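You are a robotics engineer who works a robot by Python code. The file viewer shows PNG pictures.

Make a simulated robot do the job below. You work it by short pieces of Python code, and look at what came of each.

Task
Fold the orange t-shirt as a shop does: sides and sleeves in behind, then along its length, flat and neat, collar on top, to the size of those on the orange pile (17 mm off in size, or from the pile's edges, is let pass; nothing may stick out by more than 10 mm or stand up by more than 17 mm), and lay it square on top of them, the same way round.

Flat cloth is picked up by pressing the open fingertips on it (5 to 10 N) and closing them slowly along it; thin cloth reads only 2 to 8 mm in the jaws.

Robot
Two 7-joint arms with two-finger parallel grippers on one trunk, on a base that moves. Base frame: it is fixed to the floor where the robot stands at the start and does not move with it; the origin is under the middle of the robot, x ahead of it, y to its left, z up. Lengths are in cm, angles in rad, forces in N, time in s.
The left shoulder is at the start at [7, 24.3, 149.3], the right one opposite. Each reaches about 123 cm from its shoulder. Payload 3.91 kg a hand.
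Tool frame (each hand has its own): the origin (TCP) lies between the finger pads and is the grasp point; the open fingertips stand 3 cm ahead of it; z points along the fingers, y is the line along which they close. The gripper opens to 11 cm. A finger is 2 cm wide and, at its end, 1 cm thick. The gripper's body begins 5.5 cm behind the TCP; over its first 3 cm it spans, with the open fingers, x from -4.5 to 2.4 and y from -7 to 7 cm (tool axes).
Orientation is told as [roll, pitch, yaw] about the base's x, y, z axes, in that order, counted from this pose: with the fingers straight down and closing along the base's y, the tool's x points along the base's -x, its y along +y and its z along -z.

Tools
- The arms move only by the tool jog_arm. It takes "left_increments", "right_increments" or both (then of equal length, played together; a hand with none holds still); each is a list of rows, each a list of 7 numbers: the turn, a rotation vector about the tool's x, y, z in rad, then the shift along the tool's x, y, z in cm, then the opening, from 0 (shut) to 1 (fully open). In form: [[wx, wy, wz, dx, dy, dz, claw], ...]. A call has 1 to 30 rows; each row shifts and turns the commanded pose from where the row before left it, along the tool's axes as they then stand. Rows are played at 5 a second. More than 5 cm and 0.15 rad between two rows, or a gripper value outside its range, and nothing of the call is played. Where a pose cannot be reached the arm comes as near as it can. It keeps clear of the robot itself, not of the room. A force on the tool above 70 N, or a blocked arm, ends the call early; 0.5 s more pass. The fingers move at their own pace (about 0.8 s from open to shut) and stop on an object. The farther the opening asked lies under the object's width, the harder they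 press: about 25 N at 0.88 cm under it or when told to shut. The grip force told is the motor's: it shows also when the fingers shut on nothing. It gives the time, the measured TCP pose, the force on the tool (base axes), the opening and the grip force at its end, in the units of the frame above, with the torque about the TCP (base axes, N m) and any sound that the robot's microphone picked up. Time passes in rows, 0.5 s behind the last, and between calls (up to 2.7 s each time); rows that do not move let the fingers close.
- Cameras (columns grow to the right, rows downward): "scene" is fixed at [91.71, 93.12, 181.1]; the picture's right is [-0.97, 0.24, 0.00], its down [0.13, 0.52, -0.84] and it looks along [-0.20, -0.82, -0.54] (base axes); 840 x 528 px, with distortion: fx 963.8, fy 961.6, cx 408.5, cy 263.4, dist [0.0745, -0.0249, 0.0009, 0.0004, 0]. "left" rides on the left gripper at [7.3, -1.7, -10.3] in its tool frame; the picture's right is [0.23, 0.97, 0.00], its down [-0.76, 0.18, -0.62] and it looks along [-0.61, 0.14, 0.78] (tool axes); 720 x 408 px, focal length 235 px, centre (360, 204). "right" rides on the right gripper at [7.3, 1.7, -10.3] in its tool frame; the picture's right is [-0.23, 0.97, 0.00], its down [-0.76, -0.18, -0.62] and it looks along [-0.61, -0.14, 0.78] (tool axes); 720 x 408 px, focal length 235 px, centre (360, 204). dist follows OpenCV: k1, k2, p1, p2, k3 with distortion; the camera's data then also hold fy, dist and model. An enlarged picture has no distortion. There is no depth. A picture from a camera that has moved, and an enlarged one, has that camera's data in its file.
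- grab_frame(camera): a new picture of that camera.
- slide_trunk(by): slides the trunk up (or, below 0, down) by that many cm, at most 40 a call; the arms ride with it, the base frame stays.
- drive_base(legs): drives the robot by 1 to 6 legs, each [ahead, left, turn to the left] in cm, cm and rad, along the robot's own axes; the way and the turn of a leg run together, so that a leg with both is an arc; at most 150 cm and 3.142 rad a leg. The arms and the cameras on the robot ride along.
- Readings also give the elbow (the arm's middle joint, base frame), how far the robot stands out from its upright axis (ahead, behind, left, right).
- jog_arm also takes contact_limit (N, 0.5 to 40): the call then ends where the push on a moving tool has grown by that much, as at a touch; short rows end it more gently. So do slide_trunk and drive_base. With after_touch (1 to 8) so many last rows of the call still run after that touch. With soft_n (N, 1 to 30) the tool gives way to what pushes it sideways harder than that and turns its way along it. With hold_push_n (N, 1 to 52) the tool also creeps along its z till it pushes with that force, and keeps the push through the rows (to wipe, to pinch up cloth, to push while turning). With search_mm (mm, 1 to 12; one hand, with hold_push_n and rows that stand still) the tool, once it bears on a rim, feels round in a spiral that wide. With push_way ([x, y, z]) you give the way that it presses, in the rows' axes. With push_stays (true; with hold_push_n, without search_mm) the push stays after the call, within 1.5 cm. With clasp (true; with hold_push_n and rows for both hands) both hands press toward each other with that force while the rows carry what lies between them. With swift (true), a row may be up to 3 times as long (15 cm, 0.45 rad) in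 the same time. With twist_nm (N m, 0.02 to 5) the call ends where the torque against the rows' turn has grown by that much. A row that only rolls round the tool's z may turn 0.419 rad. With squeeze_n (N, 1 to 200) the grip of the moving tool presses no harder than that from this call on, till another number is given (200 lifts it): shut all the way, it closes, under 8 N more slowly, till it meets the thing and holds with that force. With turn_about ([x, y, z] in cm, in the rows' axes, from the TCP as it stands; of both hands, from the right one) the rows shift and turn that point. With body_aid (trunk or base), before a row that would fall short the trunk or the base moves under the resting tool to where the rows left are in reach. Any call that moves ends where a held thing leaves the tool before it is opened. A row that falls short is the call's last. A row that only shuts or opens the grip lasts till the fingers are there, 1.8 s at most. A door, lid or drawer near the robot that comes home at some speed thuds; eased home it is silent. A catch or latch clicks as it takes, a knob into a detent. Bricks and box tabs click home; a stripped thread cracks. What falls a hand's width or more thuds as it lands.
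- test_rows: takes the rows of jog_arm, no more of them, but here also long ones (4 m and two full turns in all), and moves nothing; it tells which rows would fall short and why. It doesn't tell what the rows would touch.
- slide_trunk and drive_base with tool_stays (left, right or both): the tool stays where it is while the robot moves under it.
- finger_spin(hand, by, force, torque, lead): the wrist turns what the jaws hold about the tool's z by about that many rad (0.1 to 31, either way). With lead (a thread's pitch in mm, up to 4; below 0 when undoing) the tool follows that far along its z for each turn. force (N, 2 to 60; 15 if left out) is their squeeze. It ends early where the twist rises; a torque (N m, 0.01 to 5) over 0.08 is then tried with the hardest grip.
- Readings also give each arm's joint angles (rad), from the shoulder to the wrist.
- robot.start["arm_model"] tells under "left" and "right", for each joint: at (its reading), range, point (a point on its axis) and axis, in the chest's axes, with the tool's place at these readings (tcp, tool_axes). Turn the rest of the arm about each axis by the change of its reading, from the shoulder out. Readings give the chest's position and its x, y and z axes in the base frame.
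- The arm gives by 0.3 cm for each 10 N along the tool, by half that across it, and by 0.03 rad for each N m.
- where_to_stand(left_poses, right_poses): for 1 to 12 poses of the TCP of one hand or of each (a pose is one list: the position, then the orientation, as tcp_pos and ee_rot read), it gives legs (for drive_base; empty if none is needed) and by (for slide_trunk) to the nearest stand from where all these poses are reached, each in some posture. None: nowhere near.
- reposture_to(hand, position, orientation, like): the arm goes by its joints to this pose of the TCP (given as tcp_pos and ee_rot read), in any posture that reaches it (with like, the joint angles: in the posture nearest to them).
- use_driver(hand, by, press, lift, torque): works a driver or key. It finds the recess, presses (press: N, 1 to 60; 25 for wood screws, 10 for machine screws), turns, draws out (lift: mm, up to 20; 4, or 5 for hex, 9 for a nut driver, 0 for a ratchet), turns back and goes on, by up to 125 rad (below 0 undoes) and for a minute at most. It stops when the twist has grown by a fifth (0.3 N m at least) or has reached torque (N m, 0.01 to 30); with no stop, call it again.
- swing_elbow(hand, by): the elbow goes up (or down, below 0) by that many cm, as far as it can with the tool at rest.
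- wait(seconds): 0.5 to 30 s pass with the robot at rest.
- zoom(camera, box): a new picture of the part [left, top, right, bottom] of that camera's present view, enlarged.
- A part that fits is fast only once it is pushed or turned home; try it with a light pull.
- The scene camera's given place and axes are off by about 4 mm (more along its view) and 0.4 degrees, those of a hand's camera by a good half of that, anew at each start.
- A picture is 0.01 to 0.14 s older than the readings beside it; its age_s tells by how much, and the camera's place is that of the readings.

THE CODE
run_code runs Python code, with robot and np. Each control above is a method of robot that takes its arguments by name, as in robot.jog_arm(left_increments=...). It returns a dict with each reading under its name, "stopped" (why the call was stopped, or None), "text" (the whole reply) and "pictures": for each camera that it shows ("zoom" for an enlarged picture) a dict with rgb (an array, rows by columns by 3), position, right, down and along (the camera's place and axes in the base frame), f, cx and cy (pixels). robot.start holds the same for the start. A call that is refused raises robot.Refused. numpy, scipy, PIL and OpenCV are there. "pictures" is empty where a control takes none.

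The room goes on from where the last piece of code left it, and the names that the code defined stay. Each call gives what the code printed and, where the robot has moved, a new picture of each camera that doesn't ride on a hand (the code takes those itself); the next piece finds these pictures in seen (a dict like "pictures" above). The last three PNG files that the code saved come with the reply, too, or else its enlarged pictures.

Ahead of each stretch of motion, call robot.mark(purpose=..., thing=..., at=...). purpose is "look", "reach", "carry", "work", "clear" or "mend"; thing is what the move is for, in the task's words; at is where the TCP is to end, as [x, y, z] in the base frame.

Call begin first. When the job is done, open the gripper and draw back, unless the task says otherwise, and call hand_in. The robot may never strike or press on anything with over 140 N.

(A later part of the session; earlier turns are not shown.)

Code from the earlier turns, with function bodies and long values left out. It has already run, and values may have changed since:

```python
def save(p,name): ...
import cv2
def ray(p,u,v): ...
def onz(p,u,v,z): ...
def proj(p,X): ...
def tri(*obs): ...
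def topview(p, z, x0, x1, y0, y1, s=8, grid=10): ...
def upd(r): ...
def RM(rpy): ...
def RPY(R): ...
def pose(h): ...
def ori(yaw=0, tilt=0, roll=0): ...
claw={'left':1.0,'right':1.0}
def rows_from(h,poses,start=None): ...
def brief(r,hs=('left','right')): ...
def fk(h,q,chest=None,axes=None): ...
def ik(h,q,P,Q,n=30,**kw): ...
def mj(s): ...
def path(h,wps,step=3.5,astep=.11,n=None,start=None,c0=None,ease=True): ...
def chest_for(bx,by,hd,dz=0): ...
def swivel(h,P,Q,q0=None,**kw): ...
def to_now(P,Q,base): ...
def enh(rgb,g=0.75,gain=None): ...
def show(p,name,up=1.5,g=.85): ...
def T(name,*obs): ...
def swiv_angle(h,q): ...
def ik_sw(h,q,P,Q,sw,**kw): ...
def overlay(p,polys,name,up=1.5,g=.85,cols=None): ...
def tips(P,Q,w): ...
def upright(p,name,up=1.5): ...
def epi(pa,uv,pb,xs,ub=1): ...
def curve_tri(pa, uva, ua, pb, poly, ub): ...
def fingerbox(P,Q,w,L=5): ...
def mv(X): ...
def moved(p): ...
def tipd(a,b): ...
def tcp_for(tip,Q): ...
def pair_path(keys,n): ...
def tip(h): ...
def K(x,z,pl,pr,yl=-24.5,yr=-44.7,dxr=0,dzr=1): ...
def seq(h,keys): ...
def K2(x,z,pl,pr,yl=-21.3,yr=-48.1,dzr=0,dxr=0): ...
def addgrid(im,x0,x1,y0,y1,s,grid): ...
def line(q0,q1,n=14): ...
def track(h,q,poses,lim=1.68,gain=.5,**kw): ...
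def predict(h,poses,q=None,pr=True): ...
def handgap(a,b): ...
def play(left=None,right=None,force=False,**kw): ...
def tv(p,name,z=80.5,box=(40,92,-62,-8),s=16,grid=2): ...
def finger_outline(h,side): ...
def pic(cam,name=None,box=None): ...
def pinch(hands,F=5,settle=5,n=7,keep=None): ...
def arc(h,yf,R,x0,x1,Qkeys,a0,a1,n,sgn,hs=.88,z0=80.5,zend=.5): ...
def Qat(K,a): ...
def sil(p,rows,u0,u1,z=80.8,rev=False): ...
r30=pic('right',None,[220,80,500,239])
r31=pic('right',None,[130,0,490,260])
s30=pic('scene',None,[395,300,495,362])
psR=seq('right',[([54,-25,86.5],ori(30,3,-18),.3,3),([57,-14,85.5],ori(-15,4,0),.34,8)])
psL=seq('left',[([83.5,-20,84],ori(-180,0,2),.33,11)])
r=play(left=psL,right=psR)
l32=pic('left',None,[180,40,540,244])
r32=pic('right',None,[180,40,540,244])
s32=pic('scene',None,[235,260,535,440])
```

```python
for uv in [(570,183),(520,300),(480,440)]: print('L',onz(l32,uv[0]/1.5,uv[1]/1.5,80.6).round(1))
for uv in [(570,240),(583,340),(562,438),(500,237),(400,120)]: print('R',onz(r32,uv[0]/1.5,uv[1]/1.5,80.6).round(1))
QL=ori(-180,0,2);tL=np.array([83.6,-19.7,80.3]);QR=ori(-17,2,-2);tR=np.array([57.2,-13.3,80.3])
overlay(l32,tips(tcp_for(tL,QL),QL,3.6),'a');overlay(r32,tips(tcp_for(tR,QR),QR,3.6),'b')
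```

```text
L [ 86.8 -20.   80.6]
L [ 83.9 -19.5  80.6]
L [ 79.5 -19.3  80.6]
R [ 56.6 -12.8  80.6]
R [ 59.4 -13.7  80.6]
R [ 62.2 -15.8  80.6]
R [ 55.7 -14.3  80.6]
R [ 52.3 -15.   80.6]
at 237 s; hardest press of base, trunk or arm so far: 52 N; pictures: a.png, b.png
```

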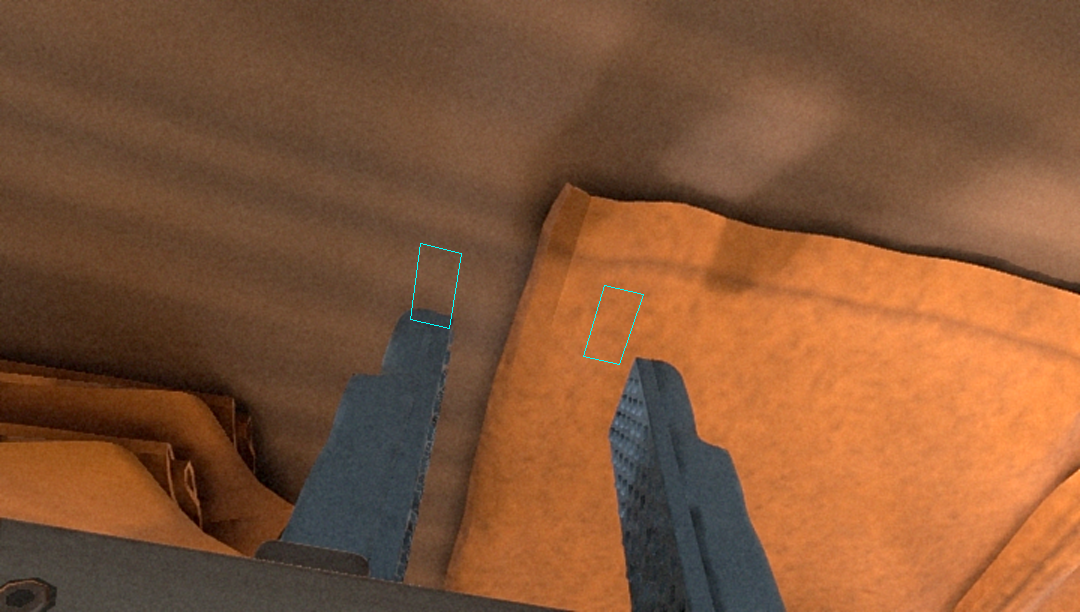

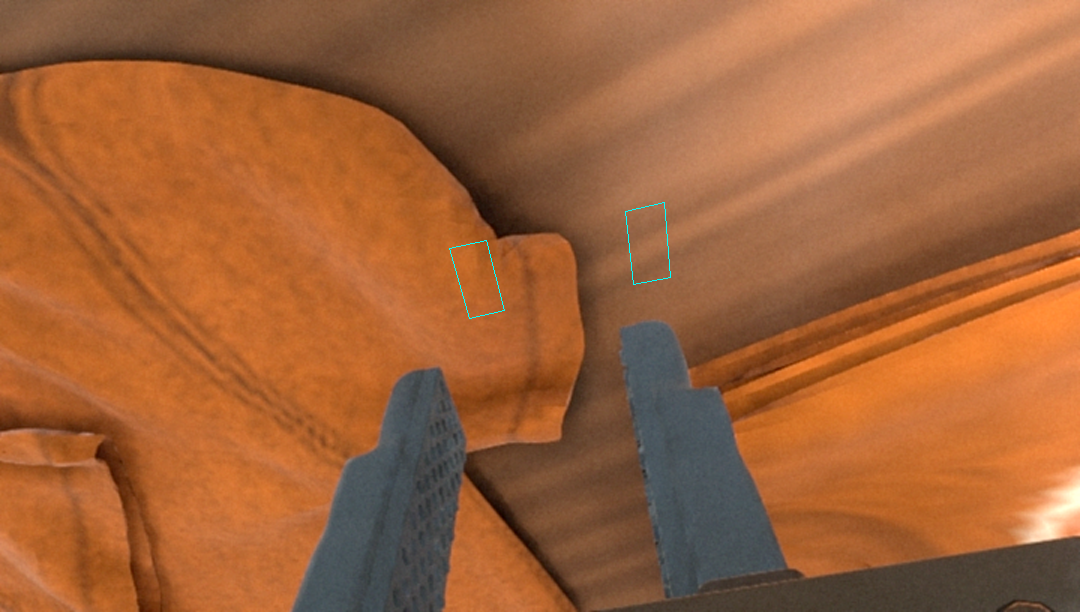

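```python
psR=seq('right',[([57.8,-13.7,81.6],QR,.32,5)]);psL=seq('left',[([83.6,-19.9,81.3],QL,.33,5)])
r=play(left=psL,right=psR)
if r:
    robot.mark(purpose='work',thing='fold the left side and sleeve in',at=[57,-38,85])
    r=pinch(['left','right'],settle=6,keep={'left':1,'right':-1})
    l33=pic('left',None,[220,80,500,239]);show(l33,'a');r33=pic('right',None,[180,40,540,244]);show(r33,'b')
```

```text
left OK elbow ymin 22 xmax 84 zmin 132 end [ 84.  22. 132.] wrist ymin -19 hand ymin -26.7 body zmin 89.6 q6 -0.97 q [ 1.24  0.51 -2.    1.51  1.26 -0.95 -1.48]
right OK elbow ymin -10 xmax 8 zmin 96 end [  8. -10.  96.] wrist ymin -13 hand ymin -21.7 body zmin 89.8 q6 -1.80 q [-0.16 -0.11 -0.49  1.89 -0.21 -1.77  0.22]
t 239.1 stopped: None
  left p [83.65, -19.72, 84.27] rot [0.035, -0.005, 3.14] F [-0.8, 0.1, -0.1] w 3.65 gf 0.2 elb [83.5, 22.2, 132.5] q [1.248, 0.525, -2.005, 1.532, 1.257, -0.948, -1.47]
  right p [57.79, -13.54, 84.6] rot [-0.033, -0.033, -0.298] F [-0.3, 0.4, 0.3] w 3.62 gf 0.1 elb [7.3, -10.1, 95.9] q [-0.164, -0.106, -0.501, 1.904, -0.218, -1.773, 0.227]
  base [13.9, 5.18, -0.508] chest [15.2, 5.0, 149.24] out [81.0, 27.0, 58.0, 31.0]
t 242.7 stopped: None
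  left p [83.61, -21.32, 83.22] rot [0.035, -0.003, 3.142] F [-1.0, 1.2, 4.9] w 0.29 gf 24.6 elb [83.1, 20.5, 131.4] q [1.23, 0.492, -1.997, 1.487, 1.258, -0.946, -1.477]
  right p [57.39, -15.15, 83.38] rot [-0.035, -0.033, -0.297] F [-0.9, 1.1, 4.1] w 0.24 gf 24.8 elb [6.8, -11.1, 95.8] q [-0.164, -0.089, -0.48, 1.892, -0.201, -1.752, 0.215]
  base [13.9, 5.18, -0.508] chest [15.12, 5.02, 149.24] out [82.0, 27.0, 57.0, 31.0]
[array([ 83.6 , -21.42,  80.22]), array([ 57.45, -15.28,  80.38])]
at 243 s; hardest press of base, trunk or arm so far: 52 N; pictures: scene, a.png, b.png
```

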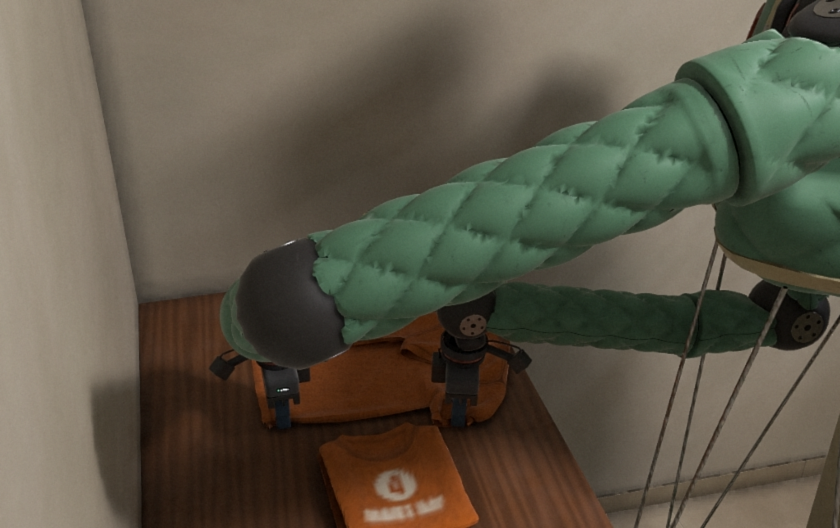

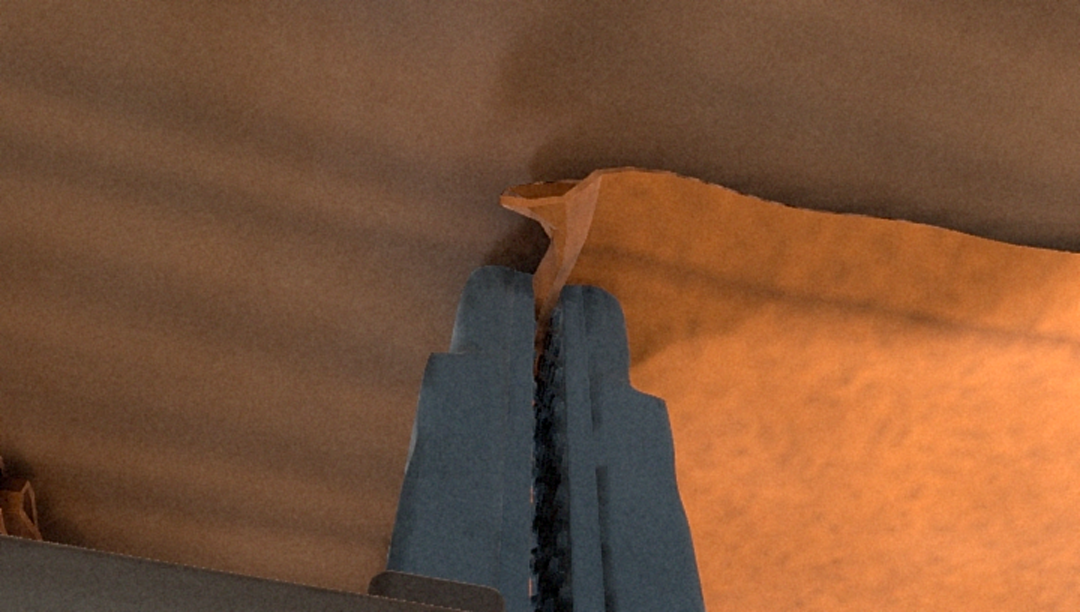

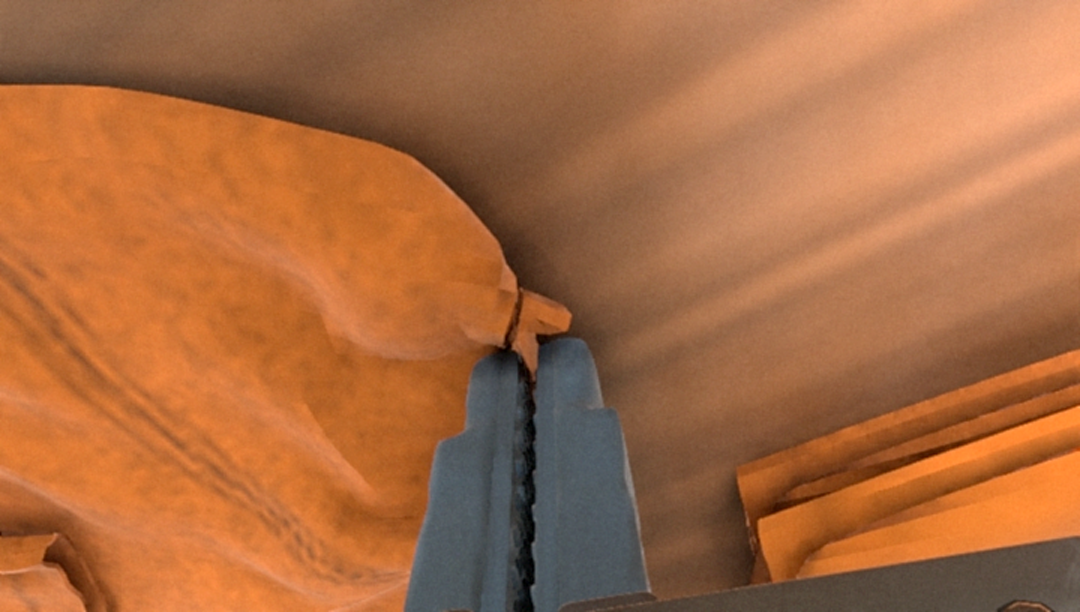

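```python
print(tip('left'), tip('right'), claw)
p=pic('scene',box=[235,260,535,440]); show(p,'s.png',1.3)
pl=pic('left'); show(pl,'l.png',1.5)
pr=pic('right'); show(pr,'r.png',1.5)
```

```text
[ 83.60104829 -21.42498222  80.2218508 ] [ 57.45386823 -15.27933211  80.38346966] {'left': 0, 'right': 0}
at 243 s; hardest press of base, trunk or arm so far: 52 N; pictures: s.png.png, l.png.png, r.png.png
```

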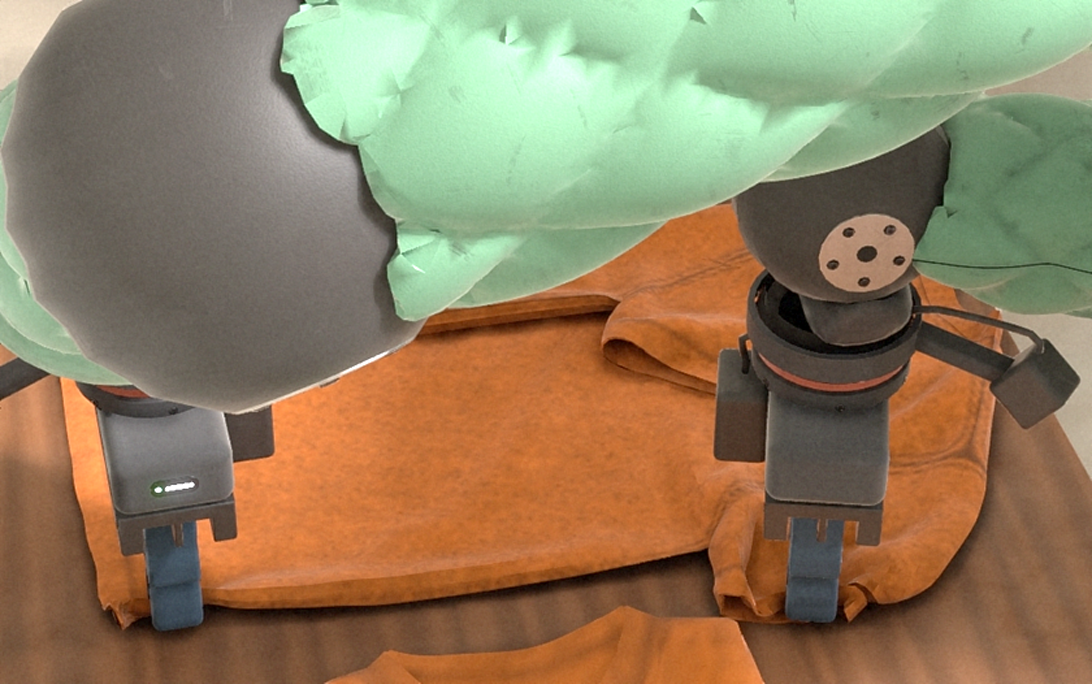

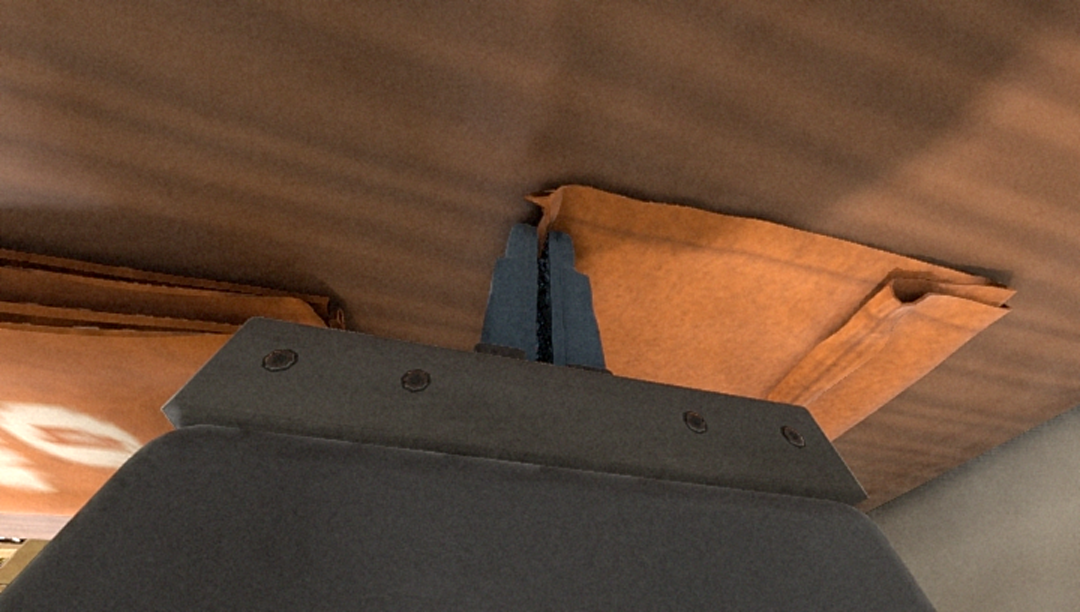

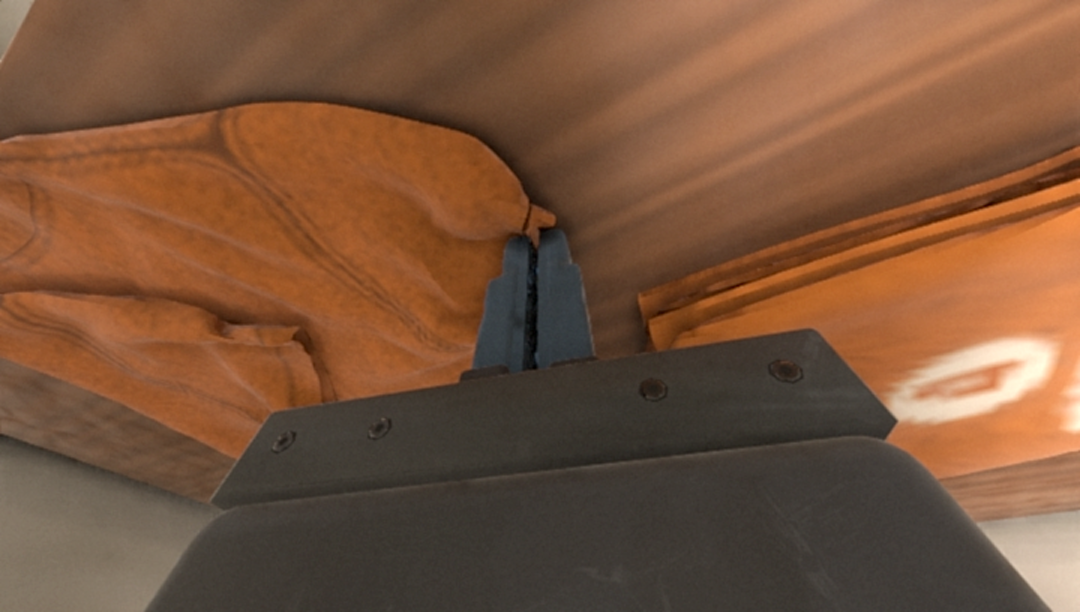

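```python
yf=-26.0
keys=[((83.7,yf+4.5,81.6),ori(-180,0,-10),(57.4,yf+8.7,83.2),ori(-14,2,8)),
      ((83.8,yf+2.4,82.6),ori(-180,0,-27),(57.3,yf+4.6,85.2),ori(-7,2,20)),
      ((83.9,yf-0.1,82.9),ori(-180,0,-40),(57.3,yf+0.0,85.8),ori(0,2,30)),
      ((83.9,yf-2.4,82.6),ori(-180,0,-40),(57.3,yf-4.3,85.0),ori(7,2,35)),
      ((83.9,yf-3.8,82.2),ori(-180,0,-39),(57.3,yf-7.0,84.2),ori(12,2,36))]
psL,psR=pair_path(keys,20)
robot.mark(purpose='work',thing='fold the left side and sleeve of the orange t-shirt in',at=[float(v) for v in psR[-1][0]])
r=play(left=psL,right=psR)
print(tip('left'),tip('right'))
p=pic('scene',box=[235,260,535,440]); show(p,'s',1.3)
pl=pic('left'); show(pl,'l',1.5)
pr=pic('right'); show(pr,'r',1.5)
```

```text
left OK elbow ymin -4 xmax 83 zmin 128 end [ 74.  -4. 128.] wrist ymin -44 hand ymin -43.7 body zmin 84.4 q6 -1.63 q [ 1.2  -0.01 -2.1   0.82  1.54 -1.62 -1.7 ]
right OK elbow ymin -41 xmax 10 zmin 95 end [ 10. -41. 100.] wrist ymin -46 hand ymin -47.1 body zmin 86.9 q6 -1.83 q [ 0.16  0.38 -0.42  1.7   1.04 -1.8  -0.18]
t 247.7 stopped: None
  left p [83.87, -31.77, 84.36] rot [-0.684, 0.005, 3.14] F [-0.3, 0.6, -0.6] w 0.26 gf 24.4 elb [74.9, -3.2, 129.0] q [1.222, 0.021, -2.093, 0.892, 1.531, -1.621, -1.655]
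  right p [57.45, -34.75, 86.41] rot [0.628, -0.038, 0.206] F [-0.6, 0.4, 0.0] w 0.24 gf 24.8 elb [8.9, -38.8, 98.7] q [0.124, 0.34, -0.372, 1.731, 0.991, -1.831, -0.19]
  base [13.9, 5.18, -0.508] chest [15.17, 4.28, 149.17] out [91.0, 27.0, 32.0, 50.0]
[ 83.88464489 -29.87432609  82.03487507] [ 57.17974769 -33.00581914  83.98413998]
at 248 s; hardest press of base, trunk or arm so far: 52 N; pictures: scene, s.png, l.png, r.png
```

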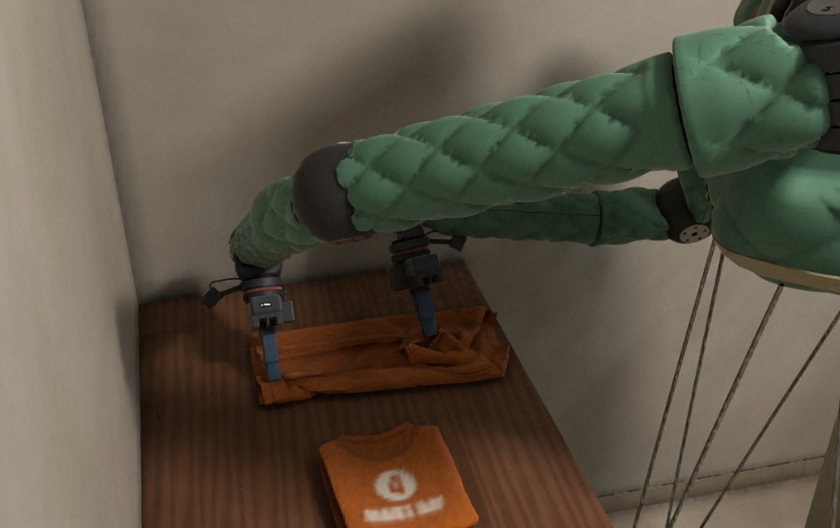

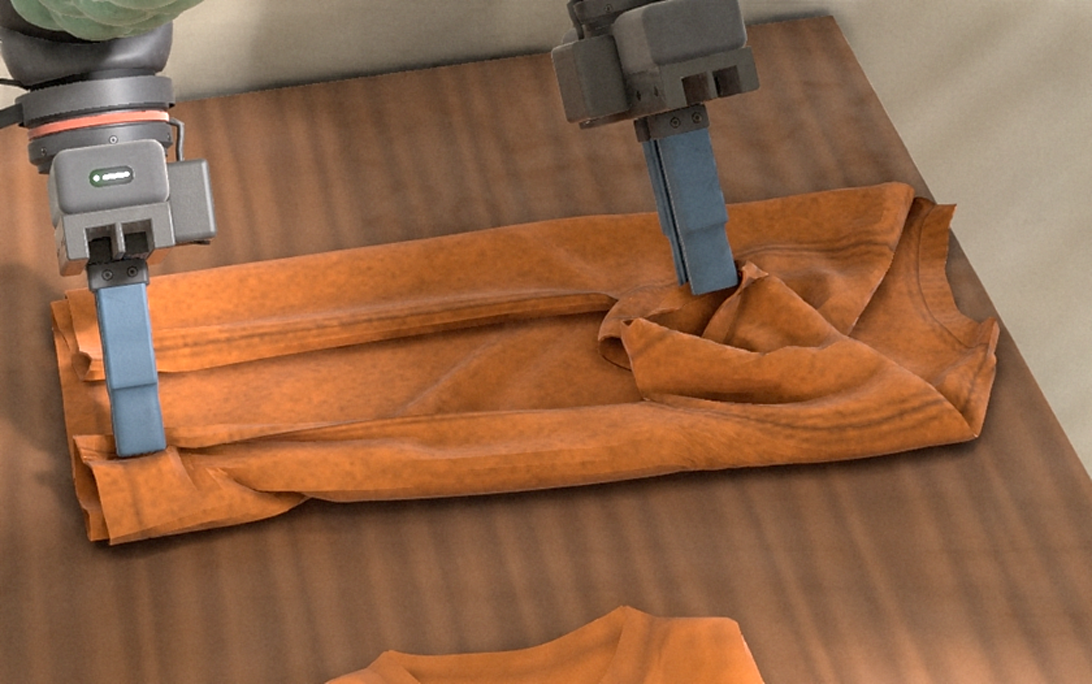

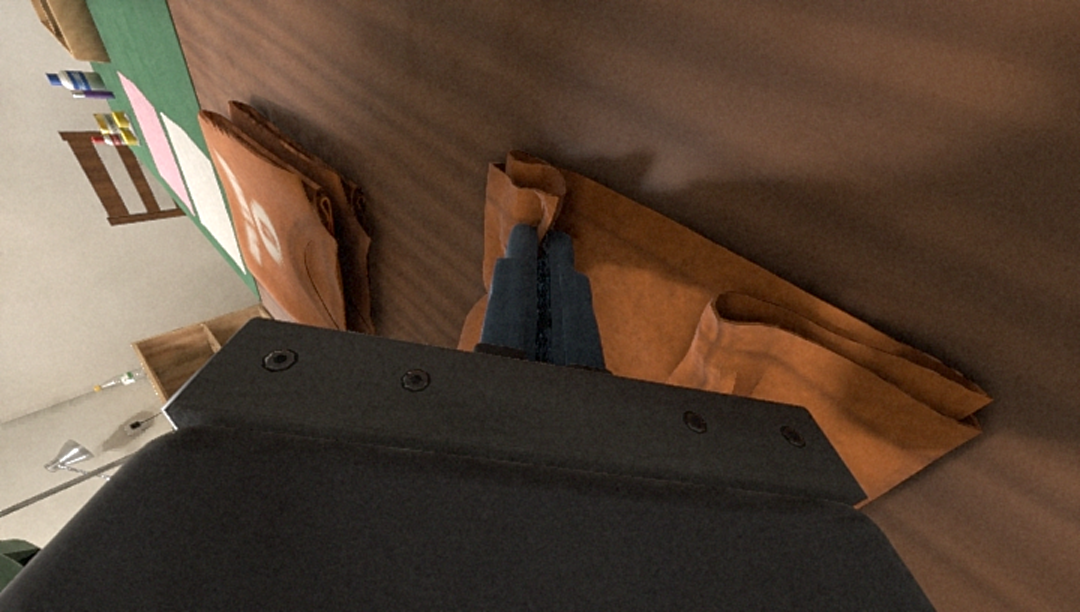

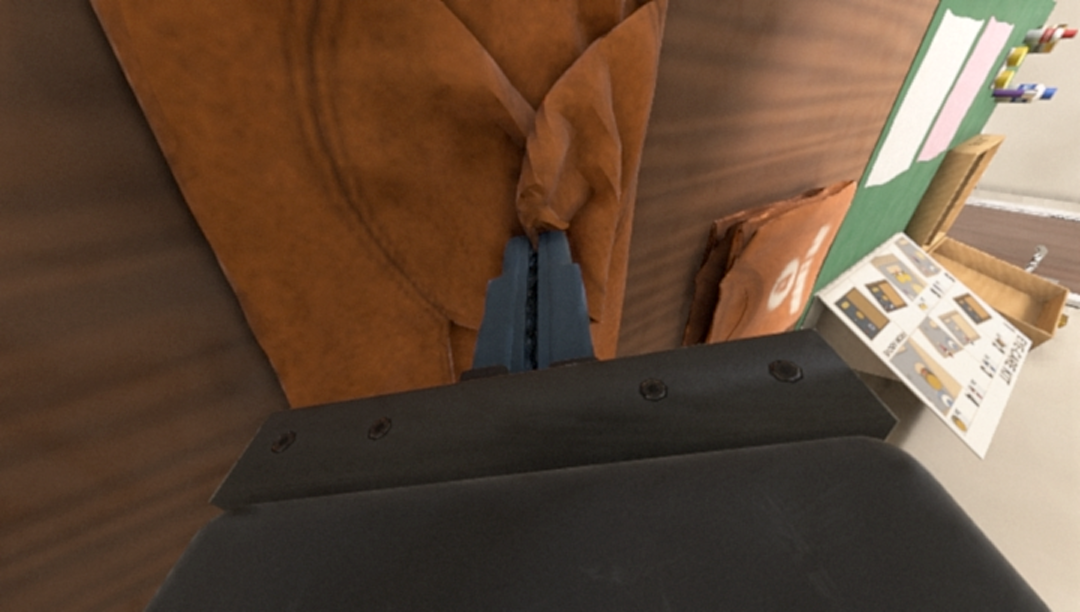

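```python
tv(p,'t',z=80.5)
p2=pic('scene',box=[240,340,350,420]); show(p2,'z1',1.2)
p3=pic('scene',box=[390,300,520,400]); show(p3,'z2',1.2)
print(p['rgb'].shape)
def silc(p,cols,v0,v1,z=80.8,rev=False):
    im=cv2.GaussianBlur(p['rgb'].astype(np.float32),(0,0),1.0);m=im[...,2]/np.maximum(im[...,0],1)<.33;out=[]
    for u in cols:
        idx=np.nonzero(m[v0:v1,u])[0]
        if len(idx): v=v0+(idx[-1] if rev else idx[0]);out.append(onz(p,u,v,z)[:2].round(1).tolist())
    return out
for uv in [(110,545),(200,530),(300,500),(400,500),(500,490),(600,480),(700,470),(800,462),(900,450),(975,438),(997,322),(955,205),(910,184),(600,215),(300,252),(68,292)]:
    print(uv,onz(p,uv[0]/1.3,uv[1]/1.3,80.5).round(1))
```

```text
(526, 840, 3)
(110, 545) [ 85.9 -25.8  80.5]
(200, 530) [ 82.  -25.9  80.5]
(300, 500) [ 77.5 -26.8  80.5]
(400, 500) [ 73.2 -25.8  80.5]
(500, 490) [ 68.7 -25.4  80.5]
(600, 480) [ 64.3 -25.   80.5]
(700, 470) [ 59.8 -24.6  80.5]
(800, 462) [ 55.3 -24.   80.5]
(900, 450) [ 50.7 -23.8  80.5]
(975, 438) [ 47.2 -23.8  80.5]
(997, 322) [ 43.4 -31.8  80.5]
(955, 205) [ 42.3 -41.4  80.5]
(910, 184) [ 43.9 -43.6  80.5]
(600, 215) [ 59.6 -44.7  80.5]
(300, 252) [ 74.5 -45.2  80.5]
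(68, 292) [ 85.8 -44.7  80.5]
at 248 s; hardest press of base, trunk or arm so far: 52 N; pictures: t.png, z1.png, z2.png
```

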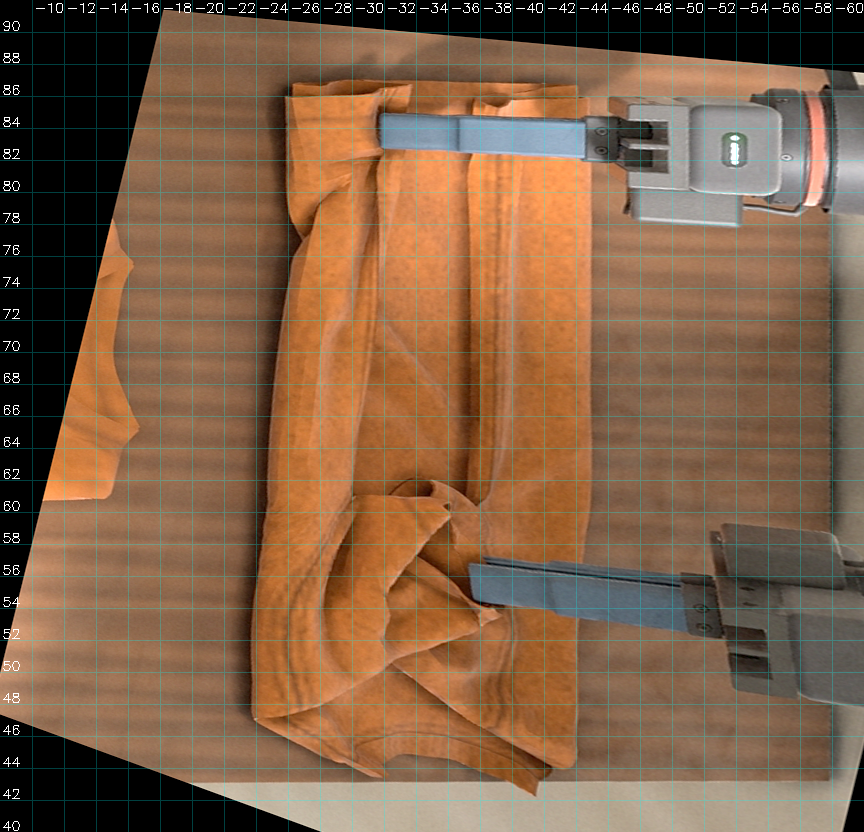

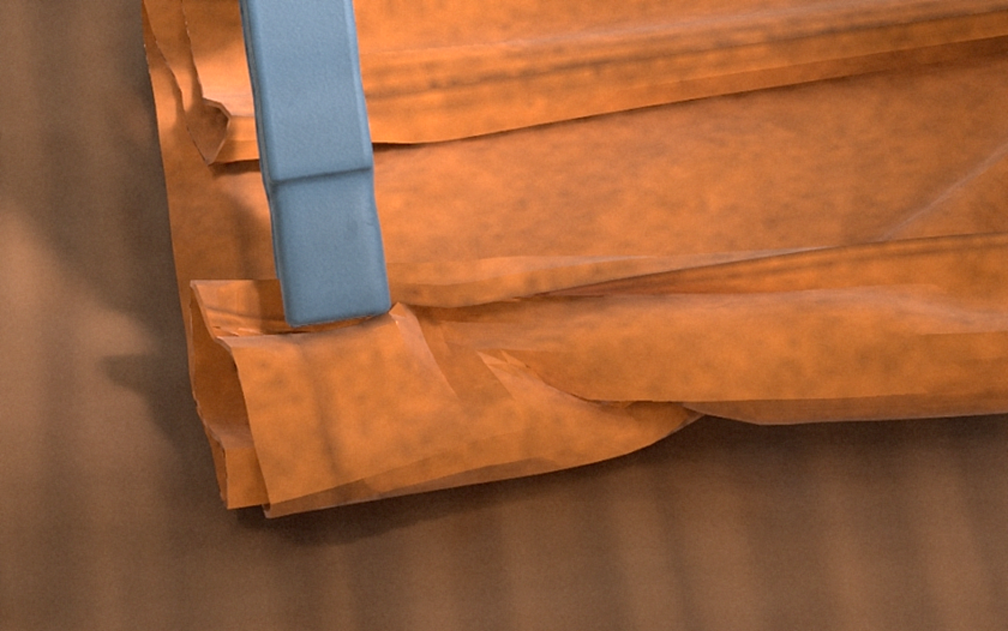

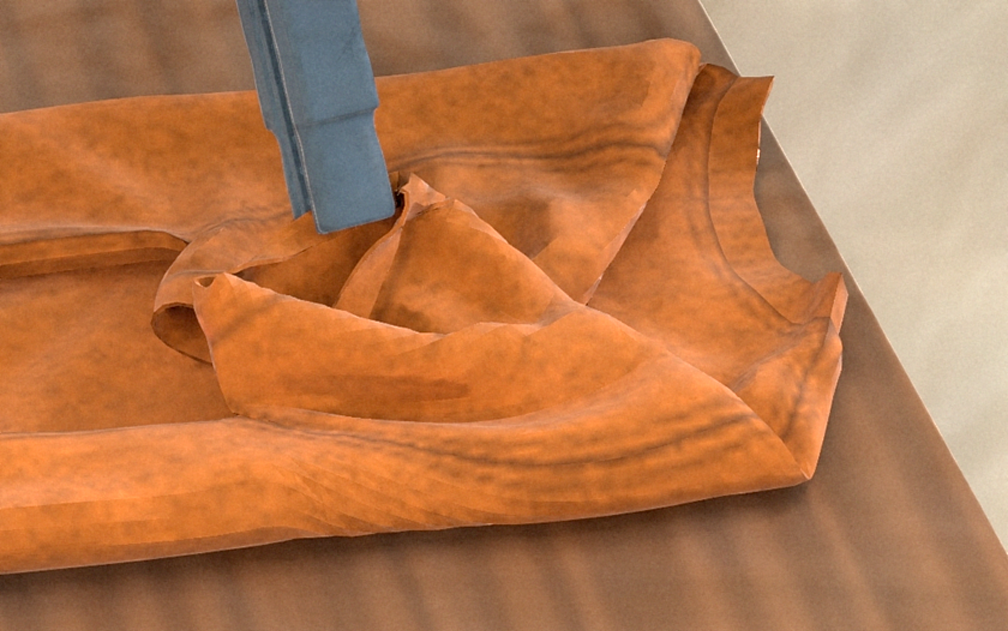

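```python
keys=[((84.2,-31.0,81.8),ori(-180,0,-38),(56.9,-36.4,83.2),ori(14,2,33))]
psL,psR=pair_path(keys,7)
r=play(left=psL,right=psR)
print(tip('left'),tip('right'))
p=pic('scene',box=[235,260,535,440]); show(p,'s',1.3)
tv(p,'t',z=80.5)
pl=pic('left'); show(pl,'l',1.5)
```

```text
left OK elbow ymin -5 xmax 74 zmin 128 end [ 74.  -5. 128.] wrist ymin -45 hand ymin -44.8 body zmin 84.2 q6 -1.62 q [ 1.2  -0.02 -2.09  0.8   1.53 -1.61 -1.71]
right OK elbow ymin -44 xmax 9 zmin 100 end [  9. -44. 101.] wrist ymin -48 hand ymin -50.2 body zmin 86.4 q6 -1.78 q [ 0.18  0.42 -0.44  1.68  1.03 -1.78 -0.23]
t 249.6 stopped: None
  left p [84.29, -32.82, 84.14] rot [-0.662, -0.005, -3.142] F [-0.5, 0.6, -0.4] w 0.26 gf 24.9 elb [74.4, -3.8, 128.6] q [1.213, 0.005, -2.08, 0.852, 1.532, -1.606, -1.682]
  right p [57.26, -38.01, 85.75] rot [0.581, -0.035, 0.242] F [-0.6, 0.7, 0.2] w 0.24 gf 24.5 elb [8.5, -45.1, 101.5] q [0.19, 0.459, -0.482, 1.703, 1.066, -1.745, -0.194]
  base [13.9, 5.18, -0.508] chest [15.17, 4.22, 149.2] out [92.0, 27.0, 32.0, 56.0]
[ 84.27891977 -30.97590851  81.77373632] [ 56.95060154 -36.39037037  83.24379321]
at 251 s; hardest press of base, trunk or arm so far: 52 N; pictures: scene, s.png, t.png, l.png
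```

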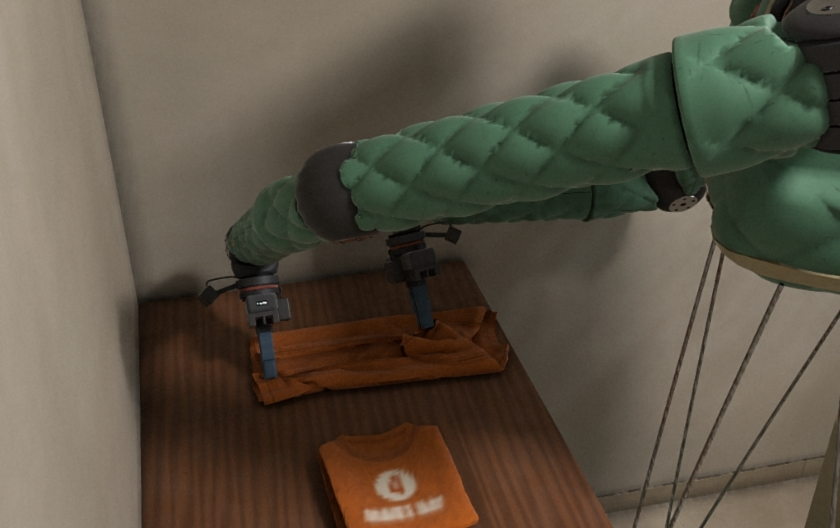

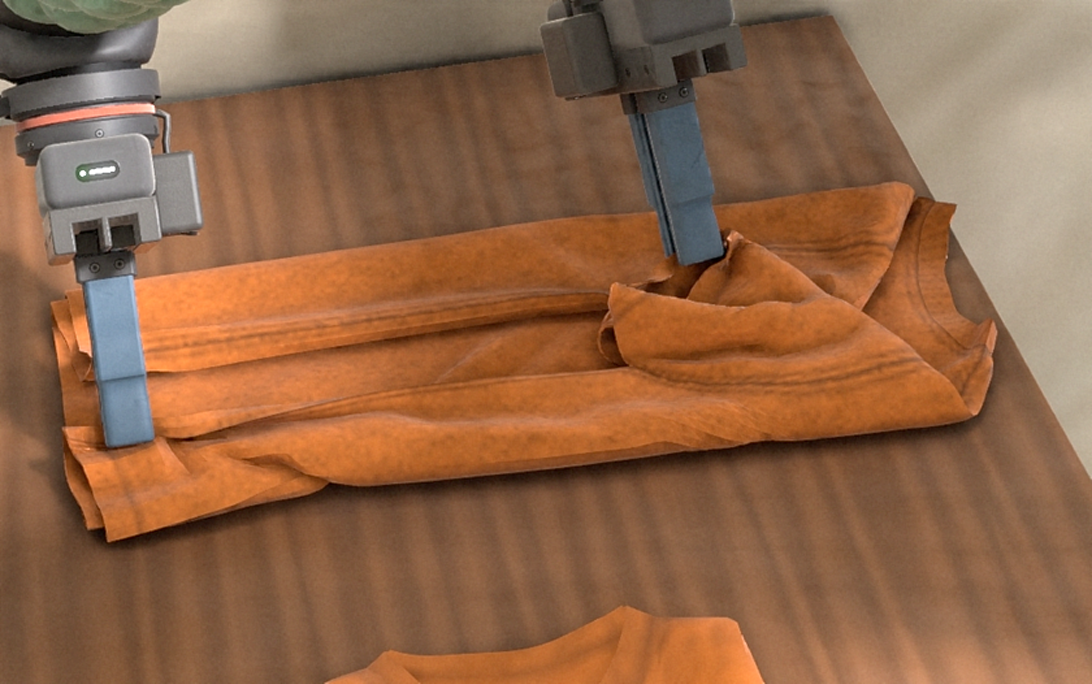

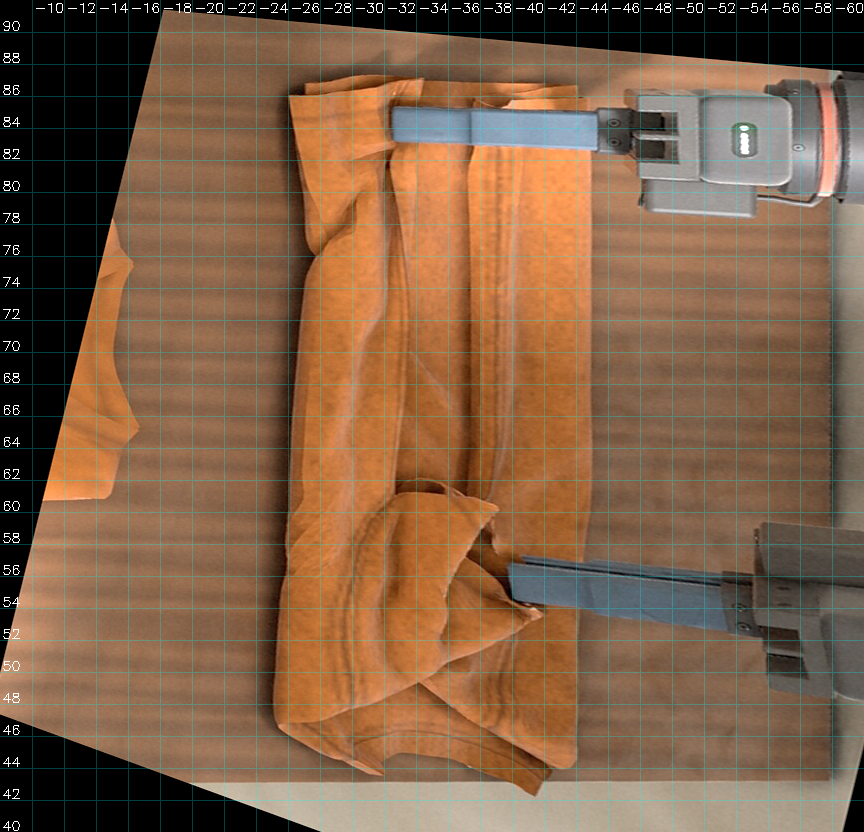

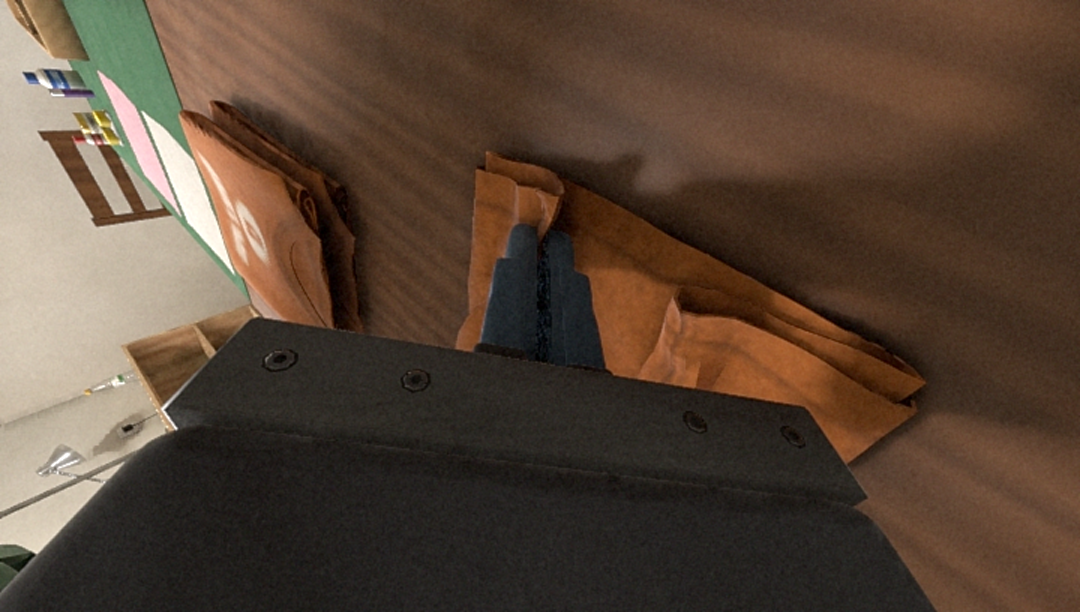

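```python
p2=pic('scene',box=[240,335,350,415]); show(p2,'z1',1.2)
p3=pic('scene',box=[390,300,520,400]); show(p3,'z2',1.2)
pr=pic('right'); show(pr,'r',1.5)
```

```text
at 255 s; hardest press of base, trunk or arm so far: 52 N; pictures: z1.png, z2.png, r.png
```

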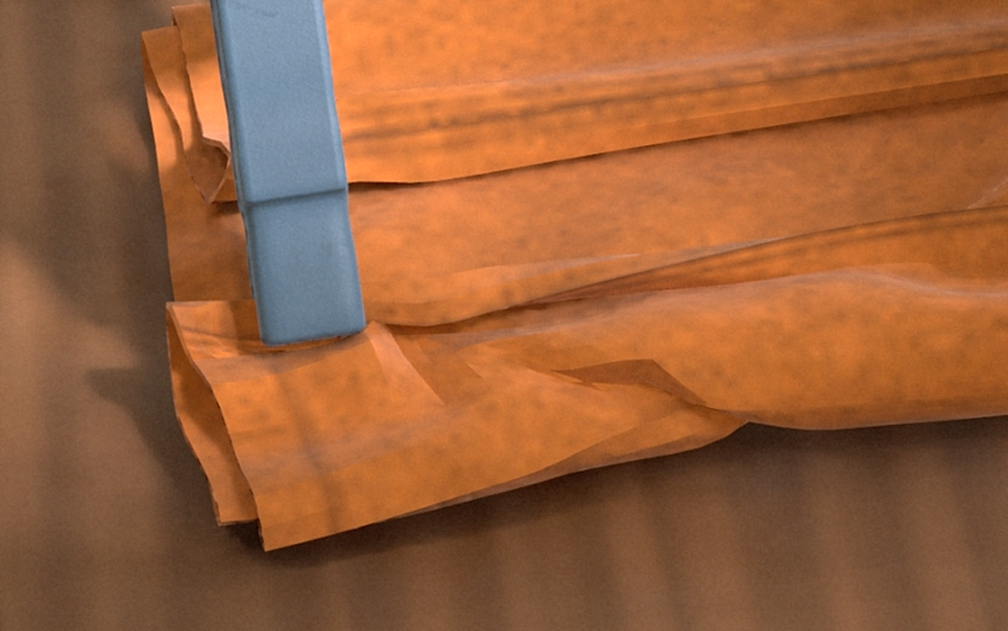

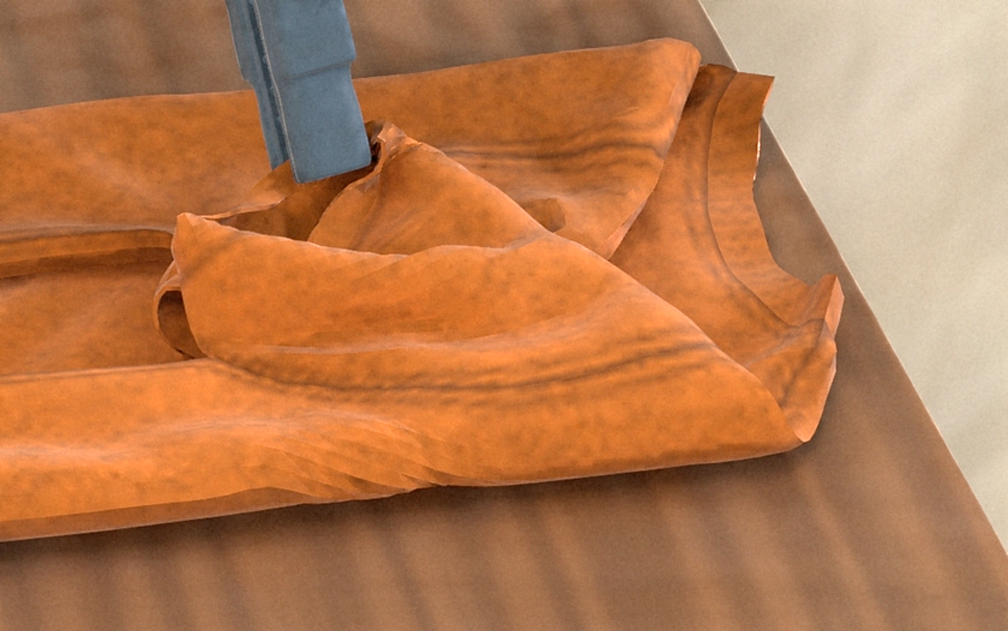

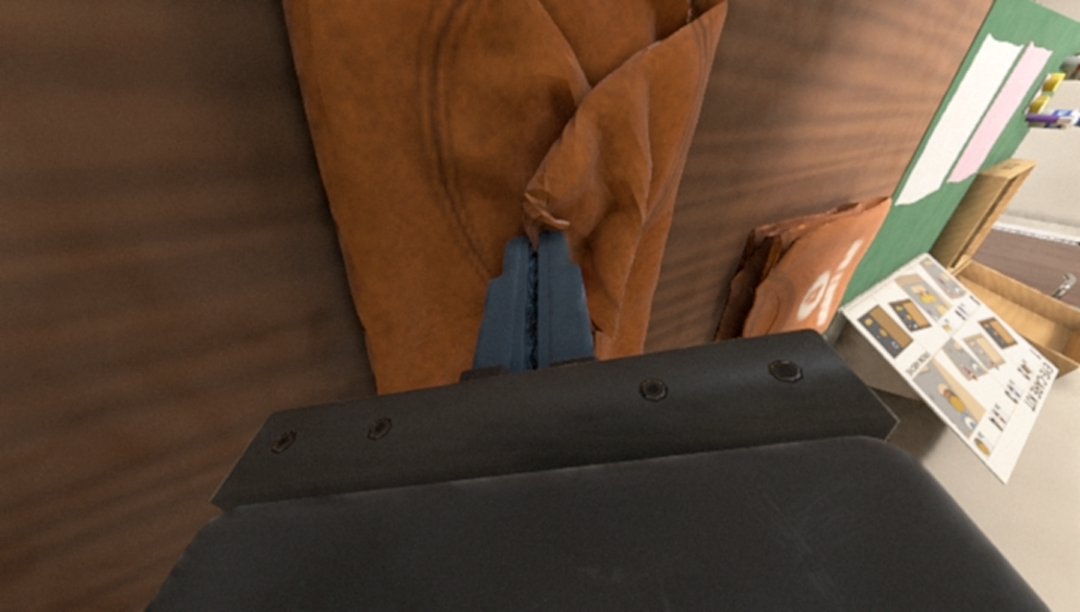

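```python
tl=tip('left');tr=tip('right');QL=pose('left')[1];QR=pose('right')[1]
psL=seq('left',[(tl+[0,0,-.2],None,0,2),(None,None,.17,3),(tl-2.5*QL[:,2]+[0,0,.2],None,.17,3),((82,-30,88),ori(-170,0,-15),.17,5)])
psR=seq('right',[(tr+[-.2,-.2,-.6],None,0,2),(None,None,.2,3),(tr-2.2*QR[:,2]+[-.2,0,0],None,.2,3),((55.5,-38.5,87.5),ori(14,2,15),.3,5)])
robot.mark(purpose='clear',thing='left side and sleeve of the orange t-shirt',at=[float(v) for v in psR[-1][0]])
r=play(left=psL,right=psR)
print(tip('left'),tip('right'))
p=pic('scene',box=[235,260,535,440]); show(p,'s',1.3)
p3=pic('scene',box=[390,300,520,400]); show(p3,'z2',1.2)
pr=pic('right'); show(pr,'r',1.5)
pl=pic('left')
```

```text
left OK elbow ymin -6 xmax 82 zmin 128 end [ 82.   8. 134.] wrist ymin -46 hand ymin -46.3 body zmin 84.0 q6 -1.63 q [ 1.31  0.27 -1.97  1.31  1.49 -1.32 -1.35]
right RISK elbow ymin -48 xmax 9 zmin 102 end [  7. -48. 103.] wrist ymin -49 hand ymin -51.4 body zmin 85.8 q6 -1.77 q [ 0.19  0.54 -0.54  1.89  0.83 -1.73 -0.08]
NOT PLAYED
[ 84.27891977 -30.97590851  81.77373632] [ 56.95060154 -36.39037037  83.24379321]
at 256 s; hardest press of base, trunk or arm so far: 52 N; pictures: s.png, z2.png, r.png
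```

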